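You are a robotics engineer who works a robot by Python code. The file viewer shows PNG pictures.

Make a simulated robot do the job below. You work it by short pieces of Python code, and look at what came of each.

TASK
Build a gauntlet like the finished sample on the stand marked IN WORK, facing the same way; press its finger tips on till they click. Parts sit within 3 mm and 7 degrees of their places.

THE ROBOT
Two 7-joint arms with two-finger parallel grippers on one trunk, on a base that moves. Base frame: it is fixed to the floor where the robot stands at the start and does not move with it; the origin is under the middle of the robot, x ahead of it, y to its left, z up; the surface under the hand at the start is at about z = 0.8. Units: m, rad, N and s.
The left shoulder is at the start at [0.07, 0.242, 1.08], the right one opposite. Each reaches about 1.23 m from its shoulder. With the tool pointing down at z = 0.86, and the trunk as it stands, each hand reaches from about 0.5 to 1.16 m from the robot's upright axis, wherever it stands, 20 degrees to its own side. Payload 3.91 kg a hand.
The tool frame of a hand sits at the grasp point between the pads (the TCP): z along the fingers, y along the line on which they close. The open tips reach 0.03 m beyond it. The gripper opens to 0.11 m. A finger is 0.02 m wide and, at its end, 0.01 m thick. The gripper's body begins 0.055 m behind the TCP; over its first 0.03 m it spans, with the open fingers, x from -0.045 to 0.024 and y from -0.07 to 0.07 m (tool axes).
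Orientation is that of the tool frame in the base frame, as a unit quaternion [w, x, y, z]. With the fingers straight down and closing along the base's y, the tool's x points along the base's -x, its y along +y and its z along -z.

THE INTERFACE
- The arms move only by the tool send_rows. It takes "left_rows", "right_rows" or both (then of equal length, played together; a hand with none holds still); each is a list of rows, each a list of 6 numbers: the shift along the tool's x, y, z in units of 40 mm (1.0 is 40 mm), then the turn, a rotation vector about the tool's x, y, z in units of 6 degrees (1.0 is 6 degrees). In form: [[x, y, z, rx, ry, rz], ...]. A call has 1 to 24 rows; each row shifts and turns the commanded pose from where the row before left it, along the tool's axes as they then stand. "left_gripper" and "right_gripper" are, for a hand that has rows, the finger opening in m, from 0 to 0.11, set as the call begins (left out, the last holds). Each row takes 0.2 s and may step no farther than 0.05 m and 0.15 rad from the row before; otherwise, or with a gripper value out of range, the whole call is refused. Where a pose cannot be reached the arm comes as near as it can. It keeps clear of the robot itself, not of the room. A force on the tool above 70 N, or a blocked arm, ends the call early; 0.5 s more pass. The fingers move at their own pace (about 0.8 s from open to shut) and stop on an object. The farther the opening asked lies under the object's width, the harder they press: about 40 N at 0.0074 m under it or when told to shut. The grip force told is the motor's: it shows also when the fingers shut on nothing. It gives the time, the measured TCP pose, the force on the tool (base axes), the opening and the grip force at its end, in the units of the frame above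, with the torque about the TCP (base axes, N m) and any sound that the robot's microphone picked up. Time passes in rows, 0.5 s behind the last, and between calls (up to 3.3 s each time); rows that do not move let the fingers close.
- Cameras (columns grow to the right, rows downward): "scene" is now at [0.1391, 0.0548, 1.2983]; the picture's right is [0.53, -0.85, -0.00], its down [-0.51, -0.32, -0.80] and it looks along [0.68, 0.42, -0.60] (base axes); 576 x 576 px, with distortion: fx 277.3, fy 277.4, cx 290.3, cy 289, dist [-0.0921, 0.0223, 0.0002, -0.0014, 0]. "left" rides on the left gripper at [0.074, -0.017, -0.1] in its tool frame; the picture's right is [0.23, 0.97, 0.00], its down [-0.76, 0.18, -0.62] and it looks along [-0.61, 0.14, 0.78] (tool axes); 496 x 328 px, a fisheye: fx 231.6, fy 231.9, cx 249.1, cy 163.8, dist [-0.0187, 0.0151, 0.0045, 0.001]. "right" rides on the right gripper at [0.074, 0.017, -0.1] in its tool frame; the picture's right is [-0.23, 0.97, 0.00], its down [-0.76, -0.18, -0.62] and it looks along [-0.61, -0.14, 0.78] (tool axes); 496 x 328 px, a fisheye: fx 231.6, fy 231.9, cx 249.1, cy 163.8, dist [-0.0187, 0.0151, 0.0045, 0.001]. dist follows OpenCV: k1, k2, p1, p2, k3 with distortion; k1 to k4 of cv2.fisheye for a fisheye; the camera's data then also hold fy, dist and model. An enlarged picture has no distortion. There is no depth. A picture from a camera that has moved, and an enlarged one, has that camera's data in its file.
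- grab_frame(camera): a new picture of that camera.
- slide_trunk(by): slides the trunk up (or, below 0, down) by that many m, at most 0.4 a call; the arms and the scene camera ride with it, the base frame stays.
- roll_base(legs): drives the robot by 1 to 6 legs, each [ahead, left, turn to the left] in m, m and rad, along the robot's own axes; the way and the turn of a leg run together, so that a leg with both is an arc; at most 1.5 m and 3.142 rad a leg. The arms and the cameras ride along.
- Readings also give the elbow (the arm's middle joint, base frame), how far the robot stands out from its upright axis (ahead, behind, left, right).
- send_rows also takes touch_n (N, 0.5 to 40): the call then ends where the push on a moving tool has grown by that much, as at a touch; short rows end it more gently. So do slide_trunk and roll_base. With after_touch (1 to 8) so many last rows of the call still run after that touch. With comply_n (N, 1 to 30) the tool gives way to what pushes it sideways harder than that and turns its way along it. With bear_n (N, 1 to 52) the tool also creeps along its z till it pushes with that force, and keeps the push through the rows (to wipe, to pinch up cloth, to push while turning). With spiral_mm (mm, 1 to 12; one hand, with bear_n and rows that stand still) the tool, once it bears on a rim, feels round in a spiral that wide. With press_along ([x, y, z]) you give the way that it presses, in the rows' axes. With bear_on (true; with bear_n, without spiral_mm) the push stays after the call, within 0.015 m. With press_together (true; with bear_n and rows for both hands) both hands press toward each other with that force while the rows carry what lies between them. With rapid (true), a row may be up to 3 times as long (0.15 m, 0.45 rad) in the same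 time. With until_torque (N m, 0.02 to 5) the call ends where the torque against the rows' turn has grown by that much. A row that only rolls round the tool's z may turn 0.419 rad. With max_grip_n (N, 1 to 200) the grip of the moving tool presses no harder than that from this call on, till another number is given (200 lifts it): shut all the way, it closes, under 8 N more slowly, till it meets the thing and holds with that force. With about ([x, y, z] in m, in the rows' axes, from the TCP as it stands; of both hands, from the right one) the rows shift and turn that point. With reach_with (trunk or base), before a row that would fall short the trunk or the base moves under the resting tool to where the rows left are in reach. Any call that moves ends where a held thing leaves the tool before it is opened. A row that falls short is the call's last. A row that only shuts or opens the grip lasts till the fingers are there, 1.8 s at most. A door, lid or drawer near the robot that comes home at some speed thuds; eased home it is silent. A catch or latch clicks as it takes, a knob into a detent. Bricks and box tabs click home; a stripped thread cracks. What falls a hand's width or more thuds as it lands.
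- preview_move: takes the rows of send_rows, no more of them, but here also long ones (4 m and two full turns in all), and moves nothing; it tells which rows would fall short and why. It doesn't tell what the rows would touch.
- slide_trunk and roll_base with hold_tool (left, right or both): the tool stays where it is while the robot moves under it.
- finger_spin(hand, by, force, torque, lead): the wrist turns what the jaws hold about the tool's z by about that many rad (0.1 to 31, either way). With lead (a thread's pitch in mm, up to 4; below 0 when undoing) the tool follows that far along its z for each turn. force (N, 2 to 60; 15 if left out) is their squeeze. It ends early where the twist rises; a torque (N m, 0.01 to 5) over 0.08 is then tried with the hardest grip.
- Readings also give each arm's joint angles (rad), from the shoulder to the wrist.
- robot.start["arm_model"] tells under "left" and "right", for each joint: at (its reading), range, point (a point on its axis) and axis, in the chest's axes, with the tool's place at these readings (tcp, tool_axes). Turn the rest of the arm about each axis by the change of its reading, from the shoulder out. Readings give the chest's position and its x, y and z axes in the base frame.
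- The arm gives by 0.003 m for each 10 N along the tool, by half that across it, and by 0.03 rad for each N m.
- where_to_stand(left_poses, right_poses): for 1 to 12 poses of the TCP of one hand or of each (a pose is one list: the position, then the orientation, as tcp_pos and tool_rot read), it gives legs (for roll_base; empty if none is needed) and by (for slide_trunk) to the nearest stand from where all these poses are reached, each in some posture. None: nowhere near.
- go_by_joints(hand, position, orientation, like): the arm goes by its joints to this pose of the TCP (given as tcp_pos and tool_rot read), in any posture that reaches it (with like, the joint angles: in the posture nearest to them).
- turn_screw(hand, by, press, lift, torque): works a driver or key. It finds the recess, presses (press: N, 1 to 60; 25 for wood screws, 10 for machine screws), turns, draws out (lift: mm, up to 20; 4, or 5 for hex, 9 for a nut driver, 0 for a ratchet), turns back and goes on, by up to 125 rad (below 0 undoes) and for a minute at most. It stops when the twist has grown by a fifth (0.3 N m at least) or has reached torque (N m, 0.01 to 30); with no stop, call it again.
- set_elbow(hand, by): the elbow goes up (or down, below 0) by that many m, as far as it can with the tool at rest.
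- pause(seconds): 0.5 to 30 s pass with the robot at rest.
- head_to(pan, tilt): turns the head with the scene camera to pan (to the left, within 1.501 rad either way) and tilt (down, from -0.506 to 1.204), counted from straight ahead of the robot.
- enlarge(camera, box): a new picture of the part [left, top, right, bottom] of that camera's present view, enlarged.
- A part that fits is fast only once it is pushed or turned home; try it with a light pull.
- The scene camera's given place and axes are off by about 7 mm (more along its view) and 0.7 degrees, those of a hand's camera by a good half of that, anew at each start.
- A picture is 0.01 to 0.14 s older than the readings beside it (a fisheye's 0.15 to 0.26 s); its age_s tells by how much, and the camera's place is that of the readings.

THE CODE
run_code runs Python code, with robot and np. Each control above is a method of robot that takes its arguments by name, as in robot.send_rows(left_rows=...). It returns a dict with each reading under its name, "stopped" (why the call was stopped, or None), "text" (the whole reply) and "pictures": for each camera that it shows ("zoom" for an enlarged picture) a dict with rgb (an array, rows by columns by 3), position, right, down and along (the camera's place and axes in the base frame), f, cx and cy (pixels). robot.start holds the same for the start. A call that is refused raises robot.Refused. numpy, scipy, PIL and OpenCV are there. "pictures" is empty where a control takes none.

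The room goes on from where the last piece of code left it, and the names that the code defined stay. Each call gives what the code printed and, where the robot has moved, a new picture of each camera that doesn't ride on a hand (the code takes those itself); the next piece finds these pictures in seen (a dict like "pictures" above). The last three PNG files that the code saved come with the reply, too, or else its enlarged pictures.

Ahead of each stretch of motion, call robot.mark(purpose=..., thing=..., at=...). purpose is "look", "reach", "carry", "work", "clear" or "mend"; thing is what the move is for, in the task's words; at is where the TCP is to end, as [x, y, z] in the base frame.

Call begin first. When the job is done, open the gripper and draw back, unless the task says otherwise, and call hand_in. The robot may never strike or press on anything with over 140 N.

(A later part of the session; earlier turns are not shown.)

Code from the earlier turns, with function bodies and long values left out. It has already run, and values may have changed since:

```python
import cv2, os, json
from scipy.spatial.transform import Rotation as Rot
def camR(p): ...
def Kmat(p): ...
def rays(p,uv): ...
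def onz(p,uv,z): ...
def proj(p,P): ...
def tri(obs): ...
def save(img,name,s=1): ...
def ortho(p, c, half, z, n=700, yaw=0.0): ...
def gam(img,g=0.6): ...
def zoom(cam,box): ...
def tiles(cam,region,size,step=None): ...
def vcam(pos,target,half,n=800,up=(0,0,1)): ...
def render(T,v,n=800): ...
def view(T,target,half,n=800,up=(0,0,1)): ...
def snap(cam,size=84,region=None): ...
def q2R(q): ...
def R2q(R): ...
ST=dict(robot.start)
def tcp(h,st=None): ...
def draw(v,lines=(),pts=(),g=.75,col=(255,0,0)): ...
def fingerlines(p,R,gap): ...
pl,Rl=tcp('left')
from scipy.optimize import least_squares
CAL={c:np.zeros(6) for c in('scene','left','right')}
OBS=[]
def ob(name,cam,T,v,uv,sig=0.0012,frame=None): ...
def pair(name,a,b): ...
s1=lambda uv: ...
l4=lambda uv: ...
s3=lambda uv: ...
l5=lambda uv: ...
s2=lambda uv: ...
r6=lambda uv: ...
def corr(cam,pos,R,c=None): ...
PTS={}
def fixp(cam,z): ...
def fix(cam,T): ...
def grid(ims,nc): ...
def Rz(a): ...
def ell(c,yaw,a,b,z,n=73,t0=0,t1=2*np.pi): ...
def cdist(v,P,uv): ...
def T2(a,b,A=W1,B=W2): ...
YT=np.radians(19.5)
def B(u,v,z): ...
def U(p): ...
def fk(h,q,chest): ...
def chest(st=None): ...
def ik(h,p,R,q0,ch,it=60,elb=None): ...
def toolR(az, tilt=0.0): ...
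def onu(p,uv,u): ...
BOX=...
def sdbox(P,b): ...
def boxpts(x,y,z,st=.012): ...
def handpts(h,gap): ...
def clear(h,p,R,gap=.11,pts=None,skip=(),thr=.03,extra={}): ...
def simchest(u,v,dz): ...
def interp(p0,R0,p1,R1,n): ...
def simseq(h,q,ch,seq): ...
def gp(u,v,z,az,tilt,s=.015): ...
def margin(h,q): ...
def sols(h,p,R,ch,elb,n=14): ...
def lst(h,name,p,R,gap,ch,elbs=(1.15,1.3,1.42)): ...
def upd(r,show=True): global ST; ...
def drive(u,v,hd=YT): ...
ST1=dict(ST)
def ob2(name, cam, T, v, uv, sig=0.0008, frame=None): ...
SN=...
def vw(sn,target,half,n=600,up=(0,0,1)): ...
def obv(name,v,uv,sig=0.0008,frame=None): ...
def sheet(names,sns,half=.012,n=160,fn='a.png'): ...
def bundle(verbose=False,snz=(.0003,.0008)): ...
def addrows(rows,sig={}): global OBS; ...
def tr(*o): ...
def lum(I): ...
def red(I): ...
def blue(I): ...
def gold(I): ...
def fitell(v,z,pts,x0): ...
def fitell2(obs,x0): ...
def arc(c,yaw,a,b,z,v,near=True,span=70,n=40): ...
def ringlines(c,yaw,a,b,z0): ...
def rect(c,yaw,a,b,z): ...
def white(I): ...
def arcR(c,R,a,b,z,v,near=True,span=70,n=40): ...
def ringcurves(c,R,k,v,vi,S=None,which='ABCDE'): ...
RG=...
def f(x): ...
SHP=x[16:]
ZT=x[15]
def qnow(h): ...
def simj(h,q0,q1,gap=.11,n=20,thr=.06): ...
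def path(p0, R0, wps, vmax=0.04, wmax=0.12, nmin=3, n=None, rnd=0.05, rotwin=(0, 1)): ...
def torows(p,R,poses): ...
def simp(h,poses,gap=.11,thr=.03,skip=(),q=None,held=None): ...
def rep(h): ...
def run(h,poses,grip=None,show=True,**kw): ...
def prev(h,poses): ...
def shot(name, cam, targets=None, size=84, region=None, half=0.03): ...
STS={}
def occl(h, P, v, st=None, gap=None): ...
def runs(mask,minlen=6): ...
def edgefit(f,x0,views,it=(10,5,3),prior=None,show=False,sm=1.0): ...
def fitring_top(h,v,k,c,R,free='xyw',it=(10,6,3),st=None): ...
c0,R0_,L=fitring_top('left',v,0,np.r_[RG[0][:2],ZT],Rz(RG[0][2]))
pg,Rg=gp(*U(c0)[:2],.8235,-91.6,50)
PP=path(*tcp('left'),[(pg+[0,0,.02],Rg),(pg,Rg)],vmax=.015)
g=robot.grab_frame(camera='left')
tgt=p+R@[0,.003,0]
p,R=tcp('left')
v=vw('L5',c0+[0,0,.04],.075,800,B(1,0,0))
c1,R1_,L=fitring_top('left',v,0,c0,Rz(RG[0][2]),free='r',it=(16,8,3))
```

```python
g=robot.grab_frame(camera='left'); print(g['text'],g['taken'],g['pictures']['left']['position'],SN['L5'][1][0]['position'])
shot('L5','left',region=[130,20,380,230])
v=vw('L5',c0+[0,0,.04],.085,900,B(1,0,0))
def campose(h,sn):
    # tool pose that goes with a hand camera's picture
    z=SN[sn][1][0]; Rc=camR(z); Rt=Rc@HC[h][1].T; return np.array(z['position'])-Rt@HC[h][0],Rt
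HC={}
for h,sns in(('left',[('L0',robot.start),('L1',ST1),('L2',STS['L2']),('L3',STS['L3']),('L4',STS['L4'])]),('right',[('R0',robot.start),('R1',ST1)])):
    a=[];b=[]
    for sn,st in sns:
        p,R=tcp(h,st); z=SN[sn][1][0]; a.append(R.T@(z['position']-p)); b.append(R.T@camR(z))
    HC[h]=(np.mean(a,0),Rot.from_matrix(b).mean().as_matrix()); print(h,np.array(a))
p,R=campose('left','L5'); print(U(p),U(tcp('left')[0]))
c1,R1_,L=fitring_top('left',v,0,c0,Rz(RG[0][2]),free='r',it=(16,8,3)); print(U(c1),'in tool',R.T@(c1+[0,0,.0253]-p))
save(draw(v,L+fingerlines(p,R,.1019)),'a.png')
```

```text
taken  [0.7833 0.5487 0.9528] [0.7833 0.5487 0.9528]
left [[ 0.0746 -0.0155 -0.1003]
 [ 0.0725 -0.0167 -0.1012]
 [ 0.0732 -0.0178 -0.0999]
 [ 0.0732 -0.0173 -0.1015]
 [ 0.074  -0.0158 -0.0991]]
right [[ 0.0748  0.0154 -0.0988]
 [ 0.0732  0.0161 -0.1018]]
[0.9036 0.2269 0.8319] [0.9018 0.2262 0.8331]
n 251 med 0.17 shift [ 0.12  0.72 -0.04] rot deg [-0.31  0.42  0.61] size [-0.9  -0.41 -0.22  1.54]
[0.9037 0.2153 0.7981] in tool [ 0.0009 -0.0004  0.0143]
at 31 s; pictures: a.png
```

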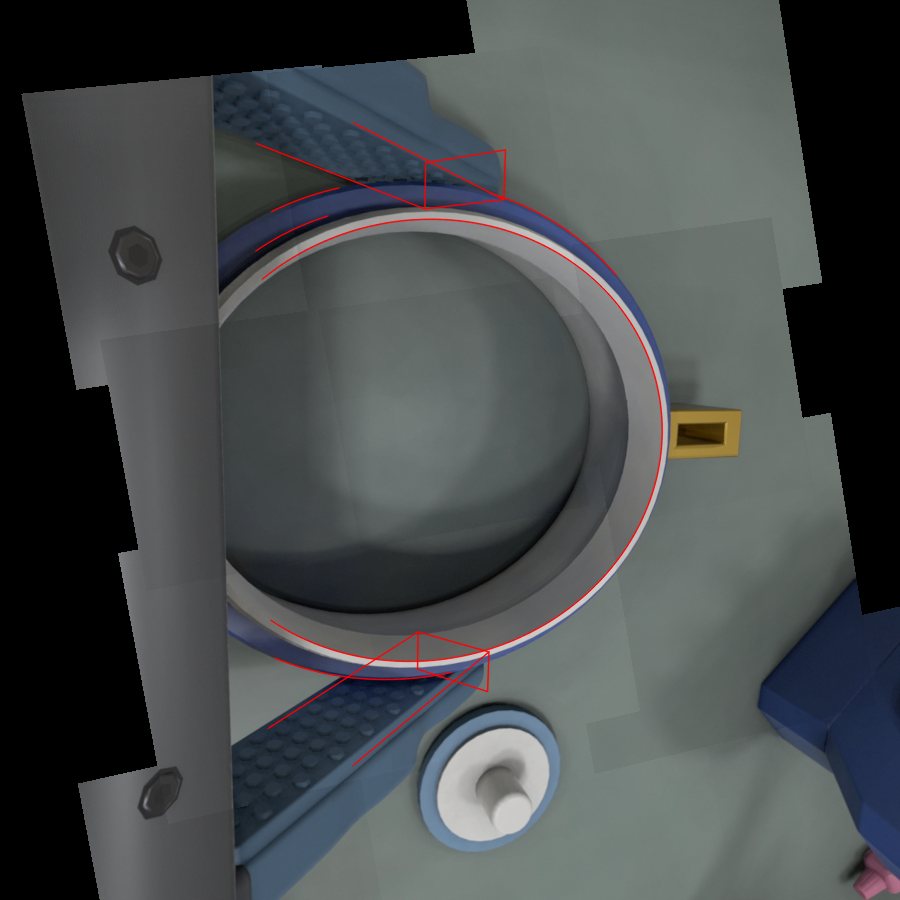

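```python
LOG={'left':[],'right':[]}
def logpose(h,z,st):
    p,R=tcp0(h,st); e=(R.T@(z['position']-p),R.T@camR(z))
    if not any(np.abs(e[0]-o[0]).max()<2e-4 for o in LOG[h][-3:]): LOG[h].append(e)
def tcp0(h,st=None):
    st=st or ST; return np.array(st[h+'_tcp_pos'],float),q2R(st[h+'_tool_rot'])
for h,sns in(('left',[('L0',robot.start),('L1',ST1),('L2',STS['L2']),('L3',STS['L3']),('L4',STS['L4']),('L5',STS['L5'])]),('right',[('R0',robot.start),('R1',ST1)])):
    for sn,st in sns: logpose(h,SN[sn][1][0],st)
logpose('right',robot.grab_frame(camera='right')['pictures']['right'],ST)
M=np.diag([1,-1,1.])
allR=[e[1] for e in LOG['left']]+[M@e[1]@np.diag([-1,1,1.]) for e in LOG['right']]; Rm_=Rot.from_matrix(allR).mean().as_matrix()
print(Rm_.T, np.round([Rot.from_matrix(Rm_.T@r).as_rotvec()*1000 for r in allR],1))
print(np.mean([e[0] for e in LOG['left']]+[M@e[0] for e in LOG['right']],0))
HC={'left':(np.array([.0738,-.0170,-.1002]),Rm_),'right':(np.array([.0738,.0170,-.1002]),M@Rm_@np.diag([-1,1,1.]))}
def tcp(h,st=None):
    if st is not None: return st['pose_'+h] if 'pose_'+h in st else tcp0(h,st)
    if 'pose_'+h not in ST:
        z=robot.grab_frame(camera=h)['pictures'][h]; logpose(h,z,ST); Rt=camR(z)@HC[h][1].T; ST['pose_'+h]=(np.array(z['position'])-Rt@HC[h][0],Rt)
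    return ST['pose_'+h]
def upd(r,show=True):
    global ST
    ST={**{k:v for k,v in ST.items() if not k.startswith('pose_')},**{k:v for k,v in r.items() if k!='pictures'}}
    if show:
        print('t',r.get('clock'),'stopped:',r['stopped'],'|',[l for l in r['text'].split('\n') if not any(l.startswith(k) for k in('left_','right_','left joints','right joints','clock','trunk travel','robot x','stands out','chest','head pan','at '))])
    return r
_shot=shot
def shot(name,cam,*a,**k):
    for h in('left','right'): ST.pop('pose_'+h,None); tcp(h)
    return _shot(name,cam,*a,**k)
fl,fr=campose('left','L0'),campose('right','R0')
OBS[:]=[o if o[6] is None else o[:6]+((fl if np.allclose(o[6][0],pl) else fr),) for o in OBS]
bundle(snz=(.0002,.0004))
for k in('tip0','tip1','tip2','tip3','scr0','scr3'): print(k,PTS[k])
```

```text
[[ 0.2282  0.9736 -0.0001]
 [-0.7614  0.1784 -0.6232]
 [-0.6068  0.1422  0.782 ]] [[-1.8 -1.8 -0.9]
 [-1.2  1.5 -0.3]
 [-0.9  0.9  1.8]
 [ 1.2  0.6  1.4]
 [ 0.4 -1.9  0.5]
 [ 0.6 -1.5 -2.2]
 [ 1.5  1.  -0.5]
 [-0.5 -0.8  0.9]
 [ 0.5  2.1 -0.8]]
[ 0.0734 -0.0167 -0.1005]
scene [-1.84 -1.04  1.5  -0.56  0.35 -8.44] +- [0.8 0.9 0.5 1.  0.9 0.6]
left [ 0.18 -1.66  2.53  0.72 -2.55  6.47] +- [0.3 0.4 0.5 1.  0.7 0.7]
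right [ -1.77  -1.09   0.82  -8.19 -12.27  -7.71] +- [0.3 0.4 0.6 1.1 1.  0.9]
rms 0.5704192934401335 nuis [0.1 0.2 0.1 0.4 0.5 0.2]
tip0 [-0.0103  0.0551  0.0297]
tip1 [0.0094 0.0551 0.0296]
tip2 [-0.0099 -0.0551  0.03  ]
tip3 [ 0.0096 -0.0551  0.0297]
scr0 [ 0.0212  0.0463 -0.0625]
scr3 [ 0.022  -0.0457 -0.0628]
at 31 s; pictures: none, as the robot has not moved
```

```python
v=vw('L5',c0+[0,0,.04],.085,900,B(1,0,0)); p,R=tcp('left')
for sn in('L3','L4','L5'):
    vv=vw(sn,c0+[0,0,.04],.08,800,B(1,0,0)); st=dict(STS[sn]); st['pose_left']=campose('left',sn)
    c1,R1_,L=fitring_top('left',vv,0,c0,Rz(RG[0][2]),free='z',it=(16,8,3),st=st); print(U(c1))
print('in tool',R.T@(c1+[0,0,.0253]-p))
HELD={'left':(R.T@(c1-p),R.T@R1_)}
# stand axis from the post's edges
def postlines(c,yaw,z0=.83,z1=1.015,a=.007,b=.01): return [np.c_[np.full(30,c[0]),np.full(30,c[1]),np.linspace(z0,z1,30)]+Rz(yaw)@[i*a,j*b,0] for i in(-1,1) for j in(-1,1)]
for k in('stFRb','stBLt','stpostFR'): print(k,U(PTS[k]))
SS=[vw(sn,B(.944,.471,.92),.12,600,B(.3,0,1)) for sn in('T0','T1','R1')]
SC=B(.9435,.471,0)
save(np.hstack([draw(v,postlines(SC,YT,.822,1.021)+[ell(SC,YT+np.pi/2,.0525,.0455,.8215)],g=.6) for v in SS]),'a.png')
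def place_pose(h,c,Rw):
    o,Ro=HELD[h]; Rt=Rw@Ro.T; return c-Rt@o,Rt
def ringpts(h,k):
    o,Ro=HELD[h]; a=SHP[0]-k*SHP[2];b=SHP[1]-k*SHP[3]; P=np.vstack([ell((0,0),0,a,b,0,25),ell((0,0),0,a-.011,b-.01,.043,25)]+([boxpts((.06,.084),(-.006,.006),(0,.027)),boxpts((-.084,-.06),(-.006,.006),(0,.027))] if k==0 else []))
    return P@Ro.T+o
del BOX['sock']
ph,Rh=place_pose('left',SC+[0,0,1.045],Rz(YT+np.pi/2))
PP=path(p,R,[(p+[0,0,.26],R),(ph+[0,0,.02],Rh),(ph,Rh)],rnd=.09); simp('left',PP,gap=.102,thr=.04,held=ringpts('left',0)); print(U(ph))
```

```text
n 357 med 0.31 shift [-0.96  0.09 -0.83] rot deg [-0.01 -0.02  0.87] size [ 0.05  0.33 -0.01  0.49]
[0.9026 0.2147 0.7973]
n 281 med 0.23 shift [-0.78 -0.51 -0.06] rot deg [-0.   -0.    0.37] size [-0.45 -0.02 -0.17  0.26]
[0.9028 0.2141 0.7981]
n 266 med 0.22 shift [-0.99  0.42 -1.48] rot deg [0.   0.01 0.  ] size [-0.03  0.37 -0.17  1.8 ]
[0.9026 0.215  0.7967]
in tool [0.0004 0.0003 0.0157]
stFRb [0.8775 0.3957 0.7978]
stBLt [1.0067 0.5451 0.8116]
stpostFR [0.9364 0.4604 0.822 ]
15 rows; q [ 1.31  0.84 -1.44  1.59 -0.99  0.99 -1.09] margin 0.85 elb [0.55 0.94 1.24] {'fing-table': (17, 0), 'fore-post': (21, 1), 'fore-fin2': (40, 0), 'held-table': (9, 0), 'held-palm': (39, 0), 'fing-wall': (17, 13), 'held-post': (39, 10), 'body-wall': (26, 13), 'held-wall': (32, 13), 'cam-wall': (39, 13), 'wrist-wall': (36, 14)}
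[0.9438 0.4833 1.0802]
at 31 s; pictures: a.png
```

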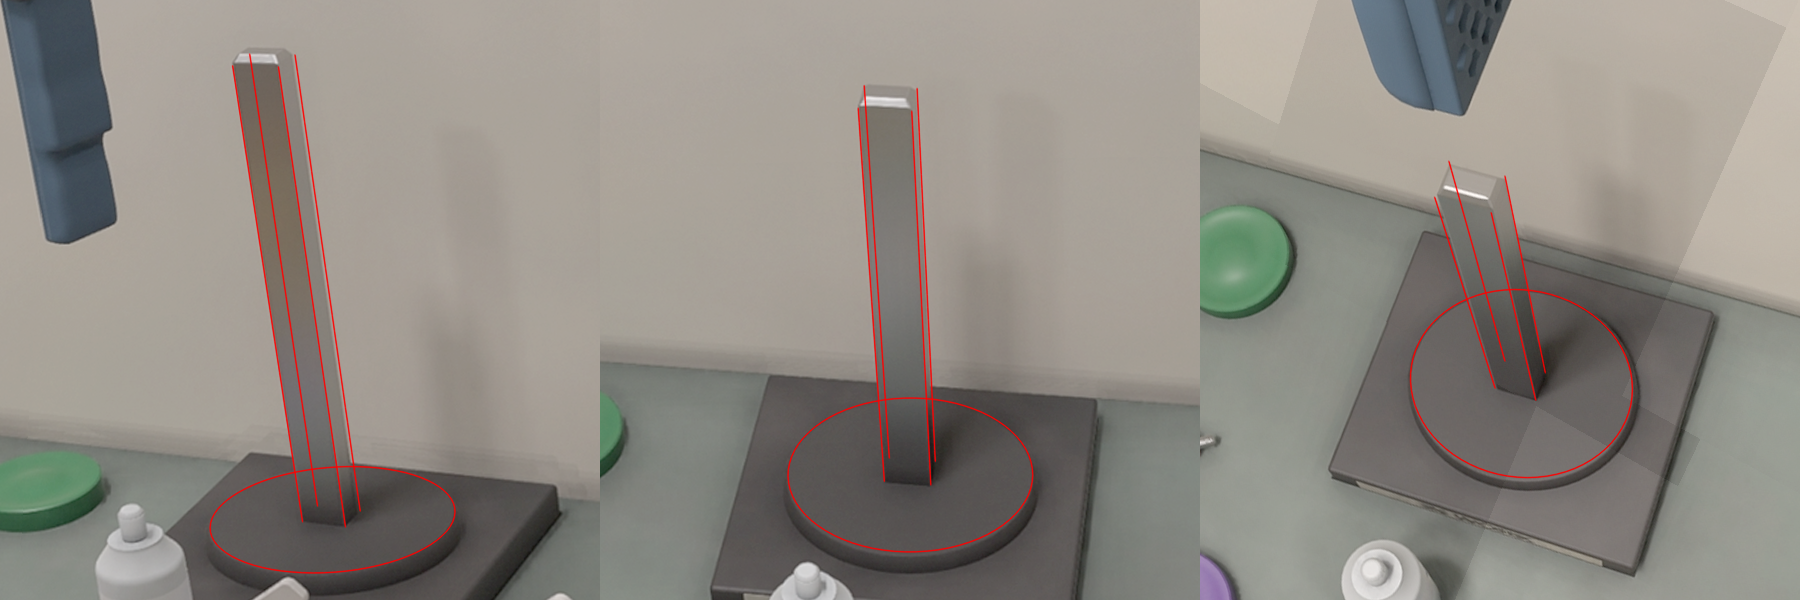

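```python
p,R=tcp('left'); c1[2]=.7985; HELD={'left':(R.T@(c1-p),R.T@Rz(YT+np.radians(88.3)))}
RW=Rz(YT+np.pi/2)
ph,Rh=place_pose('left',SC+[0,0,1.075],RW); p2,_=place_pose('left',SC+[0,0,.93],RW)
PP=path(p,R,[(p+[0,0,.275],R),(ph,Rh),(p2,Rh)],rnd=.05,vmax=.035); simp('left',PP,gap=.102,thr=.03,held=ringpts('left',0))
robot.mark(purpose='carry',thing='base forearm ring with fin sockets',at=list(place_pose('left',SC+[0,0,.811],RW)[0]))
run('left',PP)
shot('L6','left',region=[150,20,360,230]); shot('T4','scene',[B(.944,.5,.97)],half=.13)
def heldnow(h):
    p,R=tcp(h); return p+R@HELD[h][0],R@HELD[h][1]
c,Rr_=heldnow('left'); v=vw('L6',c+[0,0,.04],.085,800,B(1,0,0)); c1,R1_,L=fitring_top('left',v,0,c,Rr_,free='r',it=(16,8,3)); print(U(c1))
v2=vw('T4',B(.944,.5,.97),.16,800)
save(np.hstack([draw(v,L+postlines(SC,YT,.822,1.021)+[ell(SC,YT+np.pi/2,.0525,.0455,.8215)]),draw(v2,[k[0] for k in ringcurves(c1,R1_,0,v2,0)])]),'a.png')
```

```text
21 rows; q [ 1.19  0.8  -1.46  1.5  -1.    0.92 -1.22] margin 0.85 elb [0.55 0.92 1.19] {'fing-table': (16, 0), 'fore-post': (21, 1), 'held-table': (10, 0), 'fing-wall': (17, 16), 'body-wall': (26, 16), 'body-post': (29, 19)}
t 36.1 stopped: None | []
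left U [0.9418 0.4829 0.9626] F [ 0.4 -0.  -1.4] T [ 0.03  0.01 -0.02] gap 0.1019 23.1 q [ 1.19  0.81 -1.46  1.53 -1.01  0.9  -1.2 ] elb [0.55 0.93 1.19]
   err mm [-2.1 -0.4 -0.7] mrad [-5.8 -0.9 -3.8]
n 249 med 0.21 shift [ 0.07  0.57 -0.04] rot deg [-0.23  0.49  0.52] size [-0.82 -0.37 -0.25  0.32]
[0.9415 0.471  0.9293]
at 36 s; pictures: scene, a.png
```

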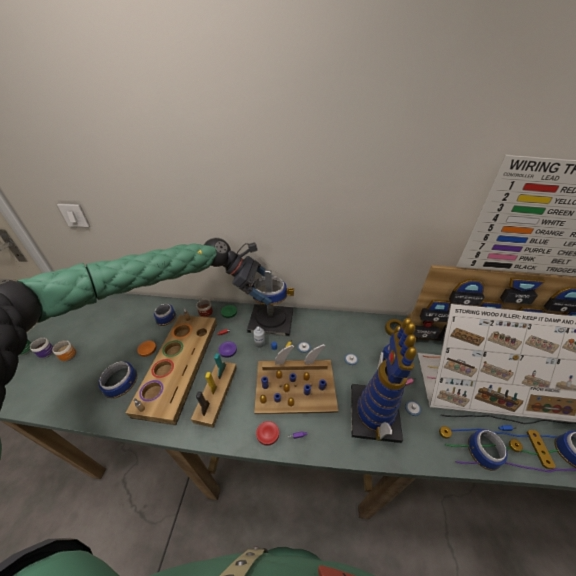

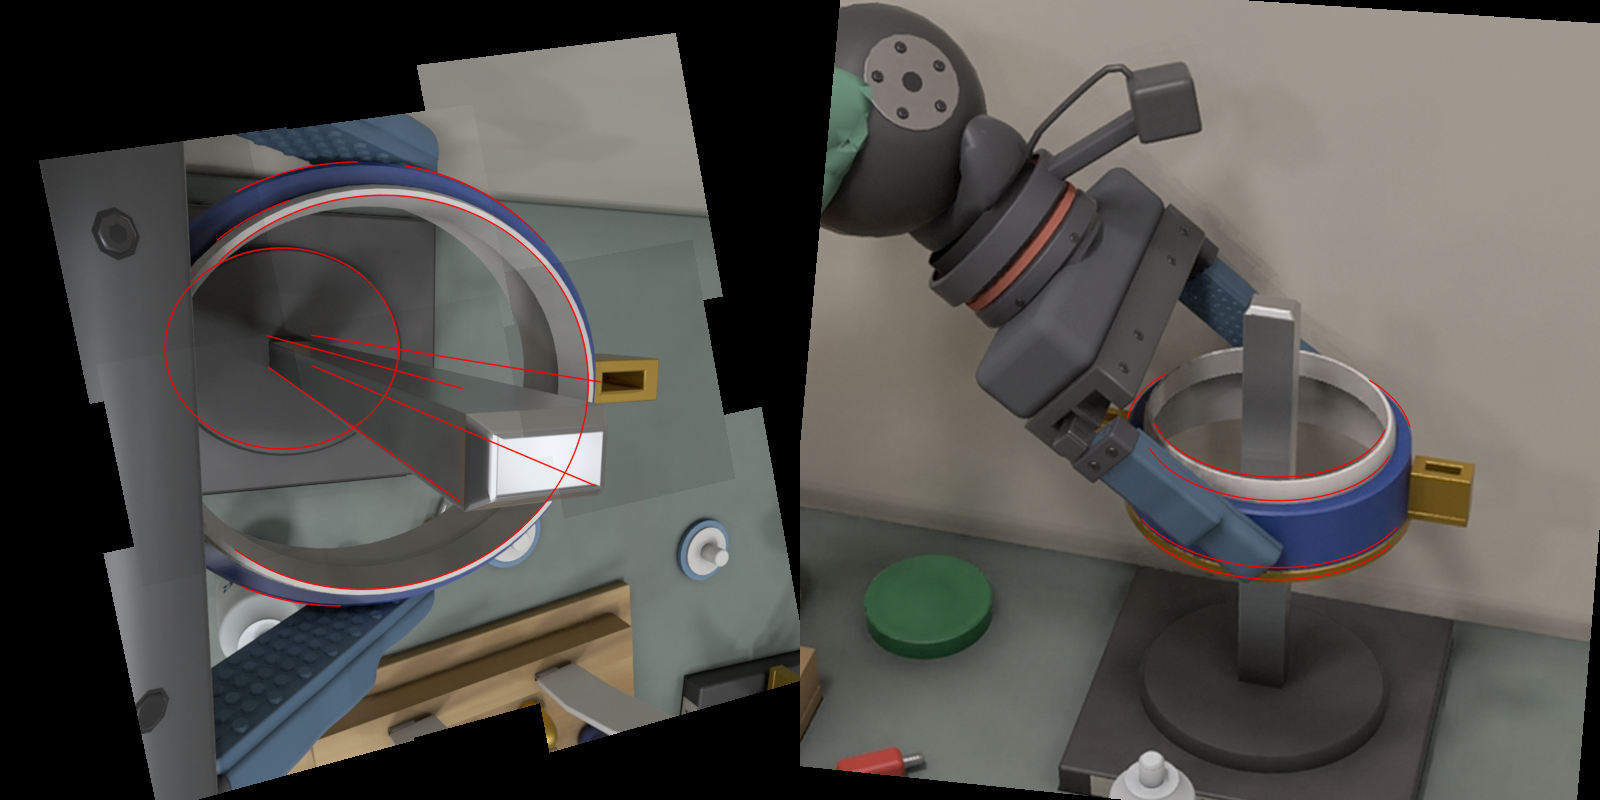

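```python
for uv in [(492,437),(496,497),(603,484),(602,432),(548,462)]: print(U(onz(v,uv,1.0233)))
for uv in [(467,413),(467,508)]: print(U(onz(v,uv,1.0208)))
print('foot',U(onz(v,(270,340),.8215)),U(onz(v,(270,367),.8215)))
print(tr((v,(548,462)),(v2,(473,305))))
SC=B(.9428,.4705,0)
p2,Rh=place_pose('left',SC+[0,0,.8275],RW)
PP=path(*tcp('left'),[(p2,Rh)],vmax=.025); simp('left',PP,gap=.102,thr=.03,held=ringpts('left',0))
run('left',PP)
shot('L7','left',region=[150,20,360,230]); shot('T5','scene',[B(.944,.48,.85)],half=.08)
c,Rr_=heldnow('left'); v=vw('L7',c+[0,0,.04],.085,800,B(1,0,0)); c1,R1_,L=fitring_top('left',v,0,c,Rr_,free='r',it=(16,8,3)); print(U(c1))
v2=vw('T5',B(.944,.47,.85),.1,800)
save(np.hstack([draw(v,L+postlines(SC,YT,.822,.95,.0065)+[ell(SC,YT+np.pi/2,.0525,.0455,.8215)],g=.55),draw(v2,[k[0] for k in ringcurves(c1,R1_,0,v2,0)]+[ell(SC,YT+np.pi/2,.054,.047,.811)],g=.6)]),'a.png')
```

```text
[0.9448 0.4781 1.0233]
[0.9374 0.4773 1.0233]
[0.9374 0.4616 1.0233]
[0.9443 0.4622 1.0233]
[0.9411 0.4701 1.0233]
[0.9474 0.4801 1.0208]
[0.9355 0.4799 1.0208]
foot [0.9483 0.4794 0.8215] [0.9362 0.4798 0.8215]
(array([0.9414, 0.4706, 1.0241]), array([0.1, 0.1]))
7 rows; q [ 1.08  0.74 -1.47  1.39 -0.99  0.87 -1.34] margin 1.01 elb [0.55 0.9  1.14] {'fing-wall': (18, 3), 'body-wall': (27, 2), 'body-post': (28, 3), 'held-post': (29, 0), 'cam-post': (10, 4), 'fing-bottle': (27, 4), 'held-stand': (6, 6), 'fing-stand': (12, 6), 'held-table': (27, 6)}
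t 37.8 stopped: None | []
left U [0.9443 0.4844 0.8634] F [ 0.6  0.6 -1. ] T [ 0.01 -0.01  0.04] gap 0.1019 23.2 q [ 1.09  0.75 -1.47  1.42 -1.02  0.85 -1.32] elb [0.55 0.91 1.14]
   err mm [1.2 1.6 2.5] mrad [ 4.4 -8.2  5.6]
n 231 med 0.25 shift [ 0.32  0.95 -0.03] rot deg [ 1.19 -0.21  0.14] size [-0.68 -0.34 -0.2   0.52]
[0.9447 0.4732 0.8299]
at 38 s; pictures: scene, a.png
```

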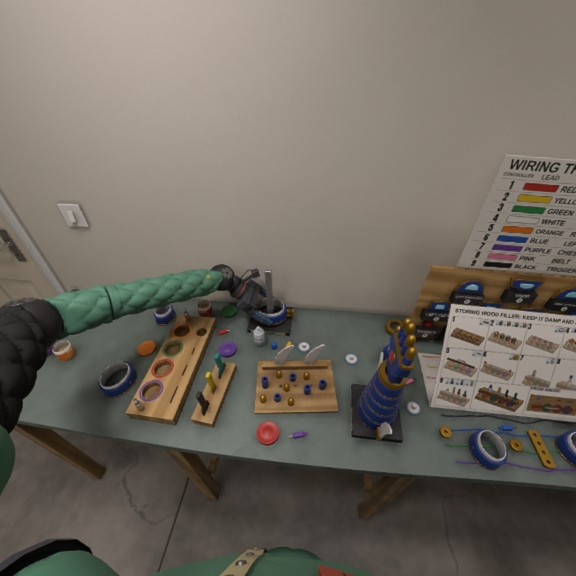

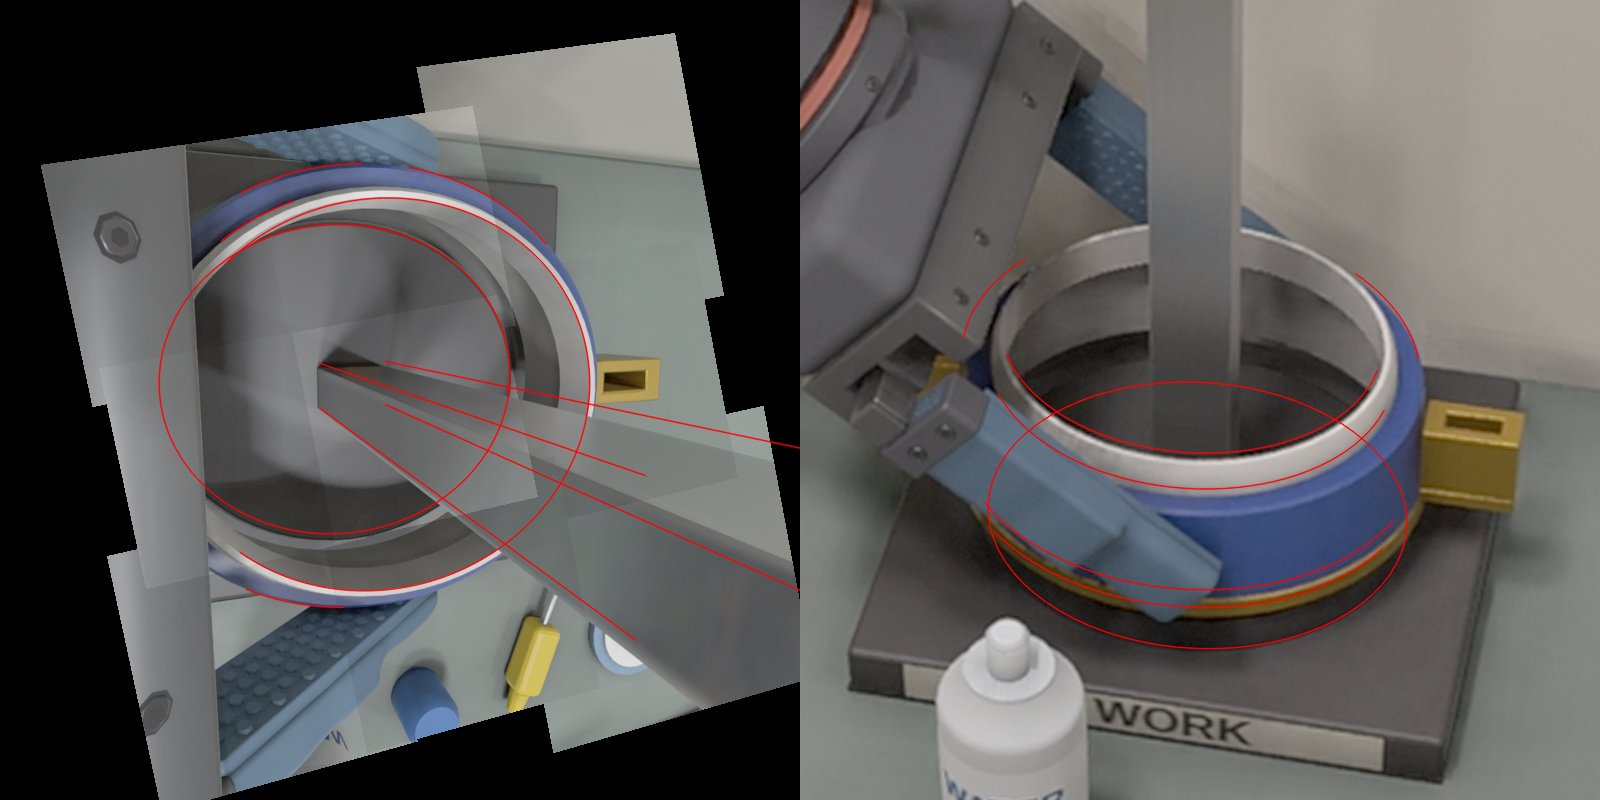

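```python
pold,Rold=tcp('left')
shot('L7','left',region=[150,20,360,230]); shot('T5','scene',[B(.944,.48,.85)],half=.08)
p,R=tcp('left'); print(U(p-pold)*1000,U(Rot.from_matrix(R@Rold.T).as_rotvec())*1000)
c,Rr_=heldnow('left'); v=vw('L7',c+[0,0,.02],.075,900,B(1,0,0)); c1,R1_,L=fitring_top('left',v,0,c,Rr_,free='xy',it=(16,8,3)); print(U(c1))
v2=vw('T5',B(.944,.47,.85),.1,900)
save(np.hstack([draw(v,[ell(SC,YT+np.pi/2,.0525,.0455,.8215)],g=.5),draw(v2,[k[0] for k in ringcurves(c1,R1_,0,v2,0)]+postlines(SC,YT,.822,.95,.006),g=.6)]),'a.png')
```

```text
[0. 0. 0.] [0. 0. 0.]
n 232 med 0.28 shift [ 0.26  0.62 -0.08] rot deg [0.   0.02 0.2 ] size [-0.77 -0.31 -0.22  0.3 ]
[0.9446 0.4729 0.8299]
at 38 s; pictures: a.png
```

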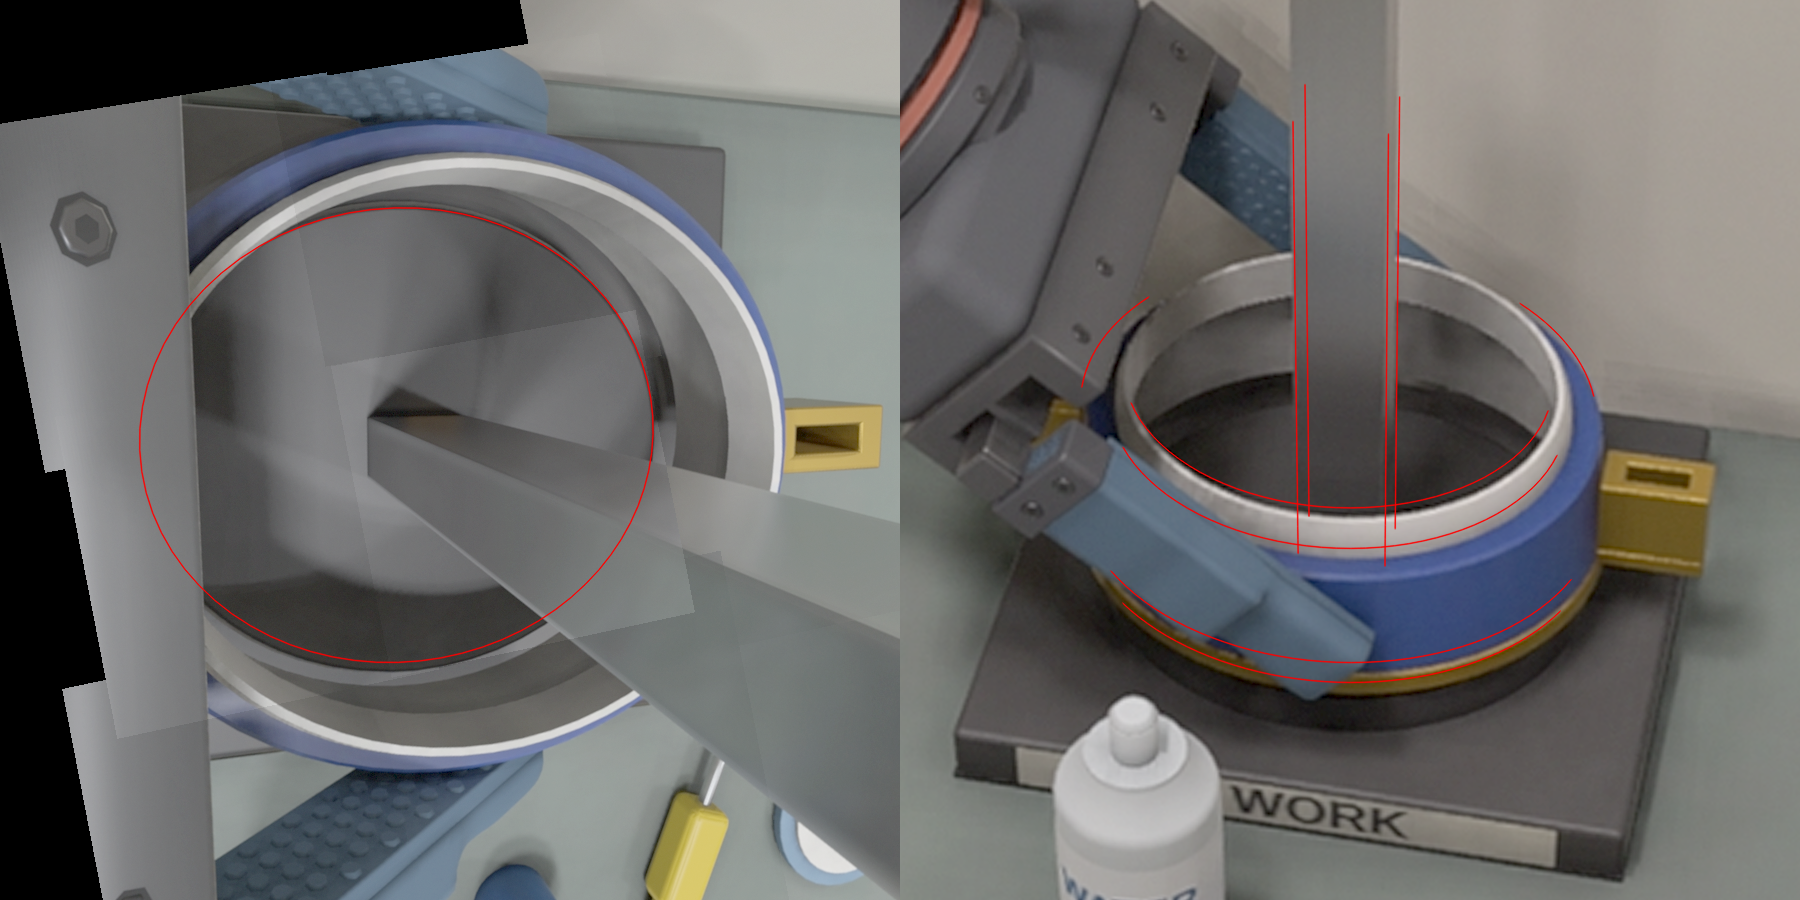

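```python
def top(sn,c,half,z,n=900):
    # rectified top view of plane z as a camera dict (up = +u, left = +v)
    cam,T=SN[sn]; p,R=corr(cam,np.array(T[0]['position'],float),camR(T[0])); H=p[2]-z; f=n/2/half*H; d=U(np.array([c[0],c[1],0])-[p[0],p[1],0])
    v=dict(position=p,right=B(0,-1,0),down=B(-1,0,0),along=np.array([0,0,-1.]),f=f,cx=(n-1)/2+d[1]*f/H,cy=(n-1)/2+d[0]*f/H)
    v=render([fixp(cam,z_) for z_ in T if rays(z_,[[248,248]])[0][2]<-.15],v,n); v['cal']=CAL[cam].copy(); v['sn']=sn; return v
a=top('L7',SC,.075,.8215,1000)
im=cv2.createCLAHE(4,(6,6)).apply(cv2.cvtColor(a['rgb'],cv2.COLOR_RGB2GRAY)); save(im,'a.png')
```

```text
at 38 s; pictures: a.png
```

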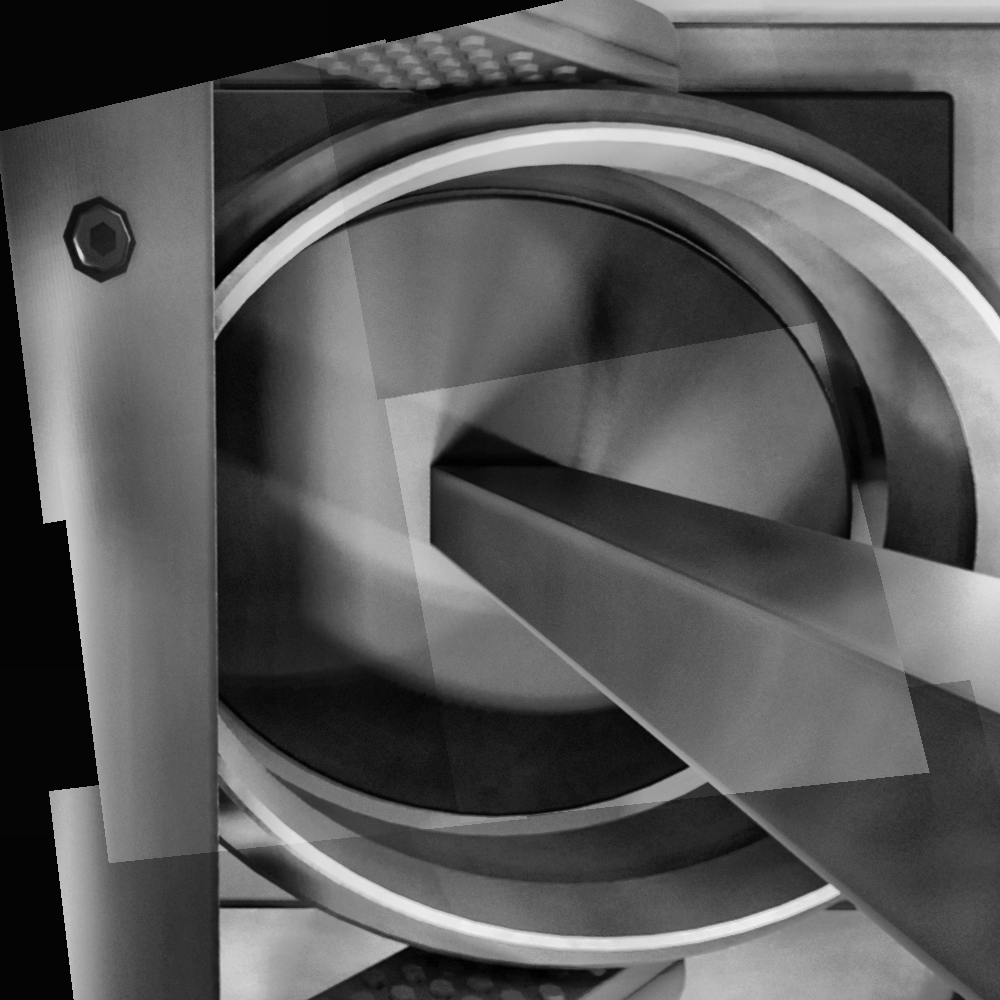

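```python
p,R=tcp('left')
scr=[p+R@PTS['scr%d'%i] for i in range(4)]
v2=vw('T5',B(.92,.49,.87),.07,700); p6,R6=campose('left','L6'); v3=vw('T4',p6+B(-.024,.006,.007),.07,700)
save(np.hstack([draw(v2,fingerlines(p,R,.1019),scr),draw(v3,fingerlines(p6,R6,.1019),[p6+R6@PTS['scr%d'%i] for i in range(4)])]),'a.png')
print(U(tcp0('left')[0]-p)*1000, ST['chest position'],SN['T5'][1][0]['position'],SN['T4'][1][0]['position'],SN['T3'][1][0]['position'],SN['T1'][1][0]['position'])
```

```text
[-1.0389  0.3213 -2.278 ] [-0.0004, 0.3396, 1.3286] [0.131  0.395  1.5436] [0.1309 0.395  1.5442] [0.1325 0.3926 1.5419] [0.1283 0.405  1.5426]
at 38 s; pictures: a.png
```

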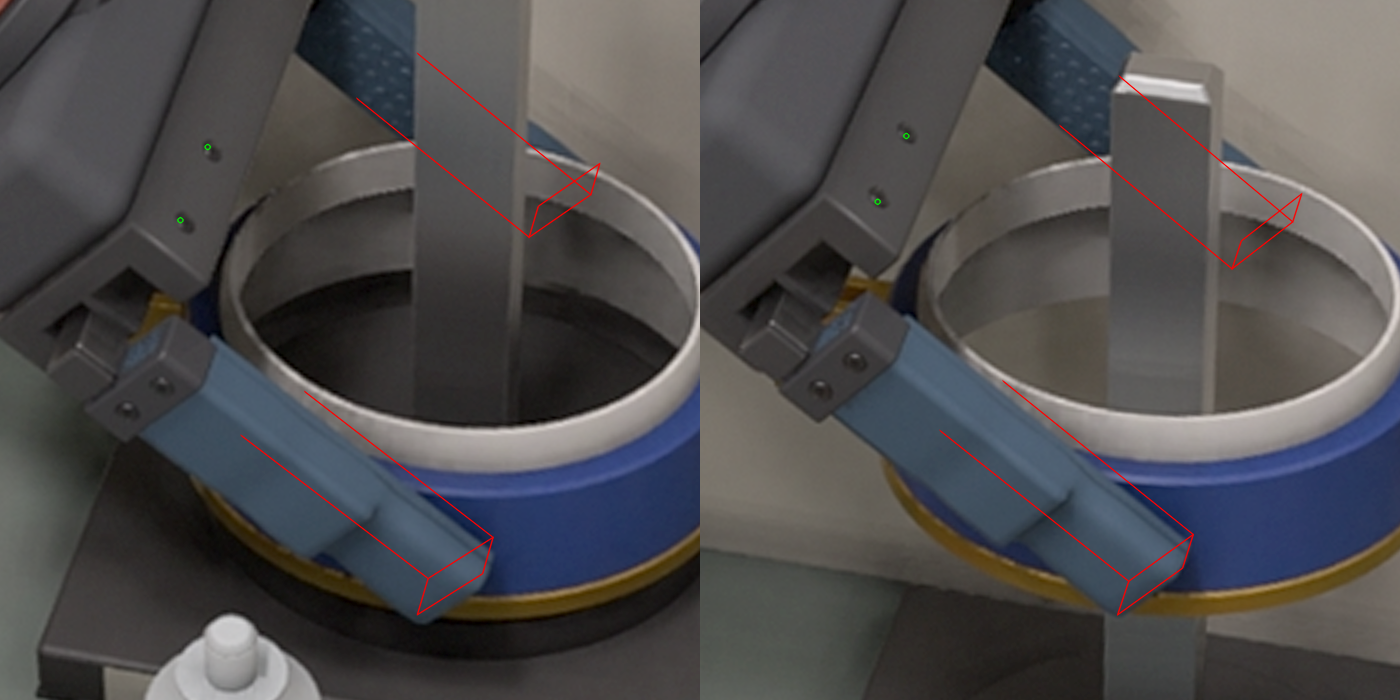

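```python
PRED={}
def tcp(h,st=None):
    if st is not None: return st['pose_'+h] if 'pose_'+h in st else tcp0(h,st)
    if 'pose_'+h not in ST:
        z=robot.grab_frame(camera=h)['pictures'][h]; logpose(h,z,ST); Rt=camR(z)@HC[h][1].T
        c=[(np.array(z['position'])-Rt@HC[h][0],Rt),tcp0(h)]; w=[1,1]
        if PRED.get(h) is not None and np.linalg.norm(PRED[h][0]-(c[0][0]+c[1][0])/2)<.004: c.append(PRED[h][:2]); w.append(PRED[h][2])
        ST['pose_'+h]=(np.average([a[0] for a in c],0,w),Rot.from_matrix([a[1] for a in c]).mean(w).as_matrix()); ST['dev_'+h]=[np.round(U(a[0]-ST['pose_'+h][0])*1000,1).tolist() for a in c]
    return ST['pose_'+h]
def shot(name,cam,*a,**k):
    for h in('left','right'): tcp(h)
    T=_shot(name,cam,*a,**k)
    if cam!='scene':
        p,R=tcp(cam); Rc=R@HC[cam][1]
        for z in T: z.update(position=p+R@HC[cam][0],right=Rc[:,0],down=Rc[:,1],along=Rc[:,2])
    return T
def run(h,poses,grip=None,show=True,**kw):
    p,R=tcp(h); rows=torows(p,R,poses); o='right' if h=='left' else 'left'; PRED[o]=tcp(o)+(1,)
    k=int(np.ceil(len(rows)/24)); m=int(np.ceil(len(rows)/k))
    for i in range(0,len(rows),m):
        a={h+'_rows':rows[i:i+m]}
        if grip is not None and i==0: a[h+'_gripper']=float(grip)
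        r=upd(robot.send_rows(**a,**kw),show)
        if r['stopped']: break
    PRED[h]=None if (r['stopped'] or 'bear_n' in kw or 'comply_n' in kw) else tuple(poses[-1])+(2 if np.linalg.norm(poses[-1][0]-p)<.12 else 1,)
    p,R=tcp(h)
    if show: rep(h); print('   err mm',np.round(U(p-poses[-1][0])*1000,1),'mrad',np.round(U(Rot.from_matrix(R@poses[-1][1].T).as_rotvec())*1000,1),'dev',ST['dev_'+h])
    return r
ST.pop('pose_left'); ST.pop('pose_right',None); p,R=tcp('left'); print(U(p),U(Rot.from_matrix(R@Rh.T).as_rotvec())*1000)
Rn=Rot.from_matrix([R,Rh]).mean().as_matrix()
a=p+B(-.0019,-.0015,0)
PP=[(a+[0,0,-z],Rn) for z in(.001,.004,.007,.010,.013,.016,.019,.021)]
r=run('left',PP,touch_n=6)
print(U(heldnow('left')[0]))
```

```text
[0.9438 0.4846 0.8622] [ 4.8334 -7.7281  5.8066]
t 39.8 stopped: stopped in row 8 (left hand): the force on the tool changed by as much as was asked; the commanded pose now lies on the row's line, as far along as the tool got | ["stopped in row 8 (left hand): the force on the tool changed by as much as was asked; the commanded pose now lies on the row's line, as far along as the tool got"]
left U [0.9422 0.4817 0.8479] F [-0.6  1.4  0.2] T [ 0.06 -0.    0.02] gap 0.1019 23.6 q [ 1.08  0.74 -1.47  1.4  -1.02  0.85 -1.33] elb [0.55 0.91 1.13]
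   err mm [ 0.3 -1.4  6.7] mrad [4.2 5.5 0.7] dev [[0.2, 1.5, -0.3], [-0.2, -1.5, 0.3]]
[0.9419 0.4696 0.8145]
at 40 s; pictures: scene
```

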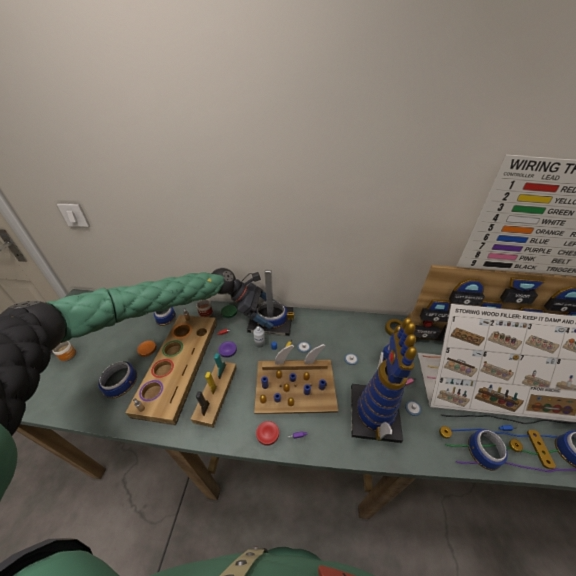

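```python
shot('T6','scene',[B(.944,.47,.84)],half=.08); shot('L8','left',region=[150,20,360,230])
v2=vw('T6',B(.944,.47,.83),.095,900); a=top('L8',SC,.085,.8215,900)
c=np.r_[SC[:2],.811]
save(np.hstack([draw(v2,[k[0] for k in ringcurves(c,RW,0,v2,0)],g=.55),gam(a['rgb'],.5)]),'a.png')
```

```text
at 40 s; pictures: a.png
```

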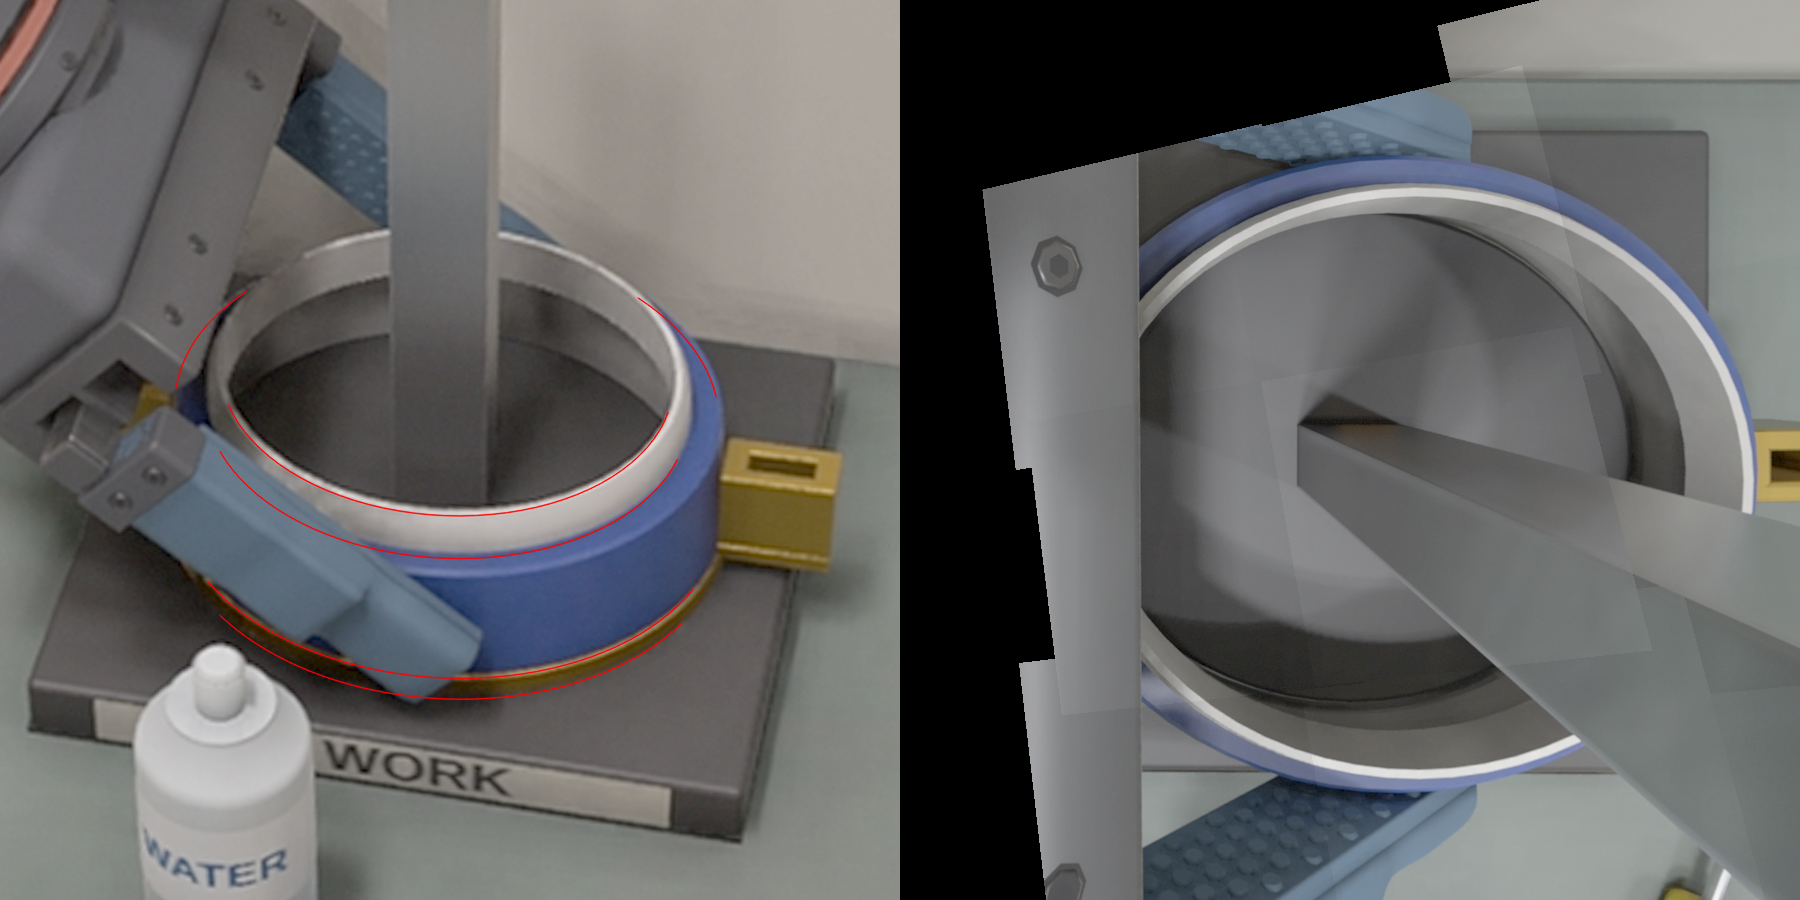

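```python
p,R=tcp('left')
BOX['stack']=(.89,.995,.41,.53,.8,.856)
for tilt in(50,46):
    pL,RL=gp(.635,.889,.8225+.065,-8,tilt)
    PP=path(p,R,[(p-R[:,2]*.09,R),(B(.80,.72,1.02),None),(pL+[0,0,.05],RL),(pL,RL)],rnd=.08); simp('left',PP,thr=.03,skip=('stack',)); prev('left',PP)
    ch=chest(); q=qnow('left')
    for i,(a,b) in enumerate(PP):
        q,e=ik('left',a,b,q,ch)
        if i%3==2: print(i,np.round(q,2),round(e,3))
```

```text
18 rows; q [ 1.95  1.82 -2.55  2.15 -2.84  0.36  1.03] margin 0.02 elb [0.08 1.09 1.27] {'fing-table': (29, 0), 'fing-wall': (15, 0), 'fing-bottle': (22, 0), 'fing-stand': (7, 0), 'body-wall': (28, 0), 'cam-post': (17, 0), 'IK': (np.float64(0.033), 17)}
every row is in reach
2 [ 1.1   0.83 -1.44  1.43 -0.97  0.93 -1.35] 0.0
5 [ 1.12  1.09 -1.47  1.71 -1.05  0.7  -1.06] 0.0
8 [ 1.19  1.34 -1.56  1.96 -1.32  0.47 -0.59] 0.0
11 [ 1.16  1.56 -1.64  2.12 -1.98  0.31  0.18] 0.0
14 [ 1.34  1.71 -1.96  2.2  -2.84  0.36  1.12] 0.001
17 [ 1.95  1.82 -2.55  2.15 -2.84  0.36  1.03] 0.033
18 rows; q [ 1.69  1.74 -2.38  2.15 -2.84  0.38  1.09] margin 0.02 elb [0.11 1.1  1.3 ] {'fing-table': (29, 0), 'fing-wall': (15, 0), 'fing-bottle': (22, 0), 'fing-stand': (7, 0), 'body-wall': (28, 0), 'cam-post': (17, 0)}
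every row is in reach
2 [ 1.1   0.83 -1.44  1.43 -0.97  0.93 -1.35] 0.0
5 [ 1.13  1.09 -1.48  1.71 -1.06  0.71 -1.04] 0.0
8 [ 1.21  1.34 -1.57  1.96 -1.35  0.5  -0.55] 0.0
11 [ 1.19  1.55 -1.64  2.12 -1.92  0.37  0.14] 0.0
14 [ 1.17  1.7  -1.77  2.2  -2.67  0.39  0.99] 0.0
17 [ 1.69  1.74 -2.38  2.15 -2.84  0.38  1.09] 0.0
at 40 s; pictures: scene
```

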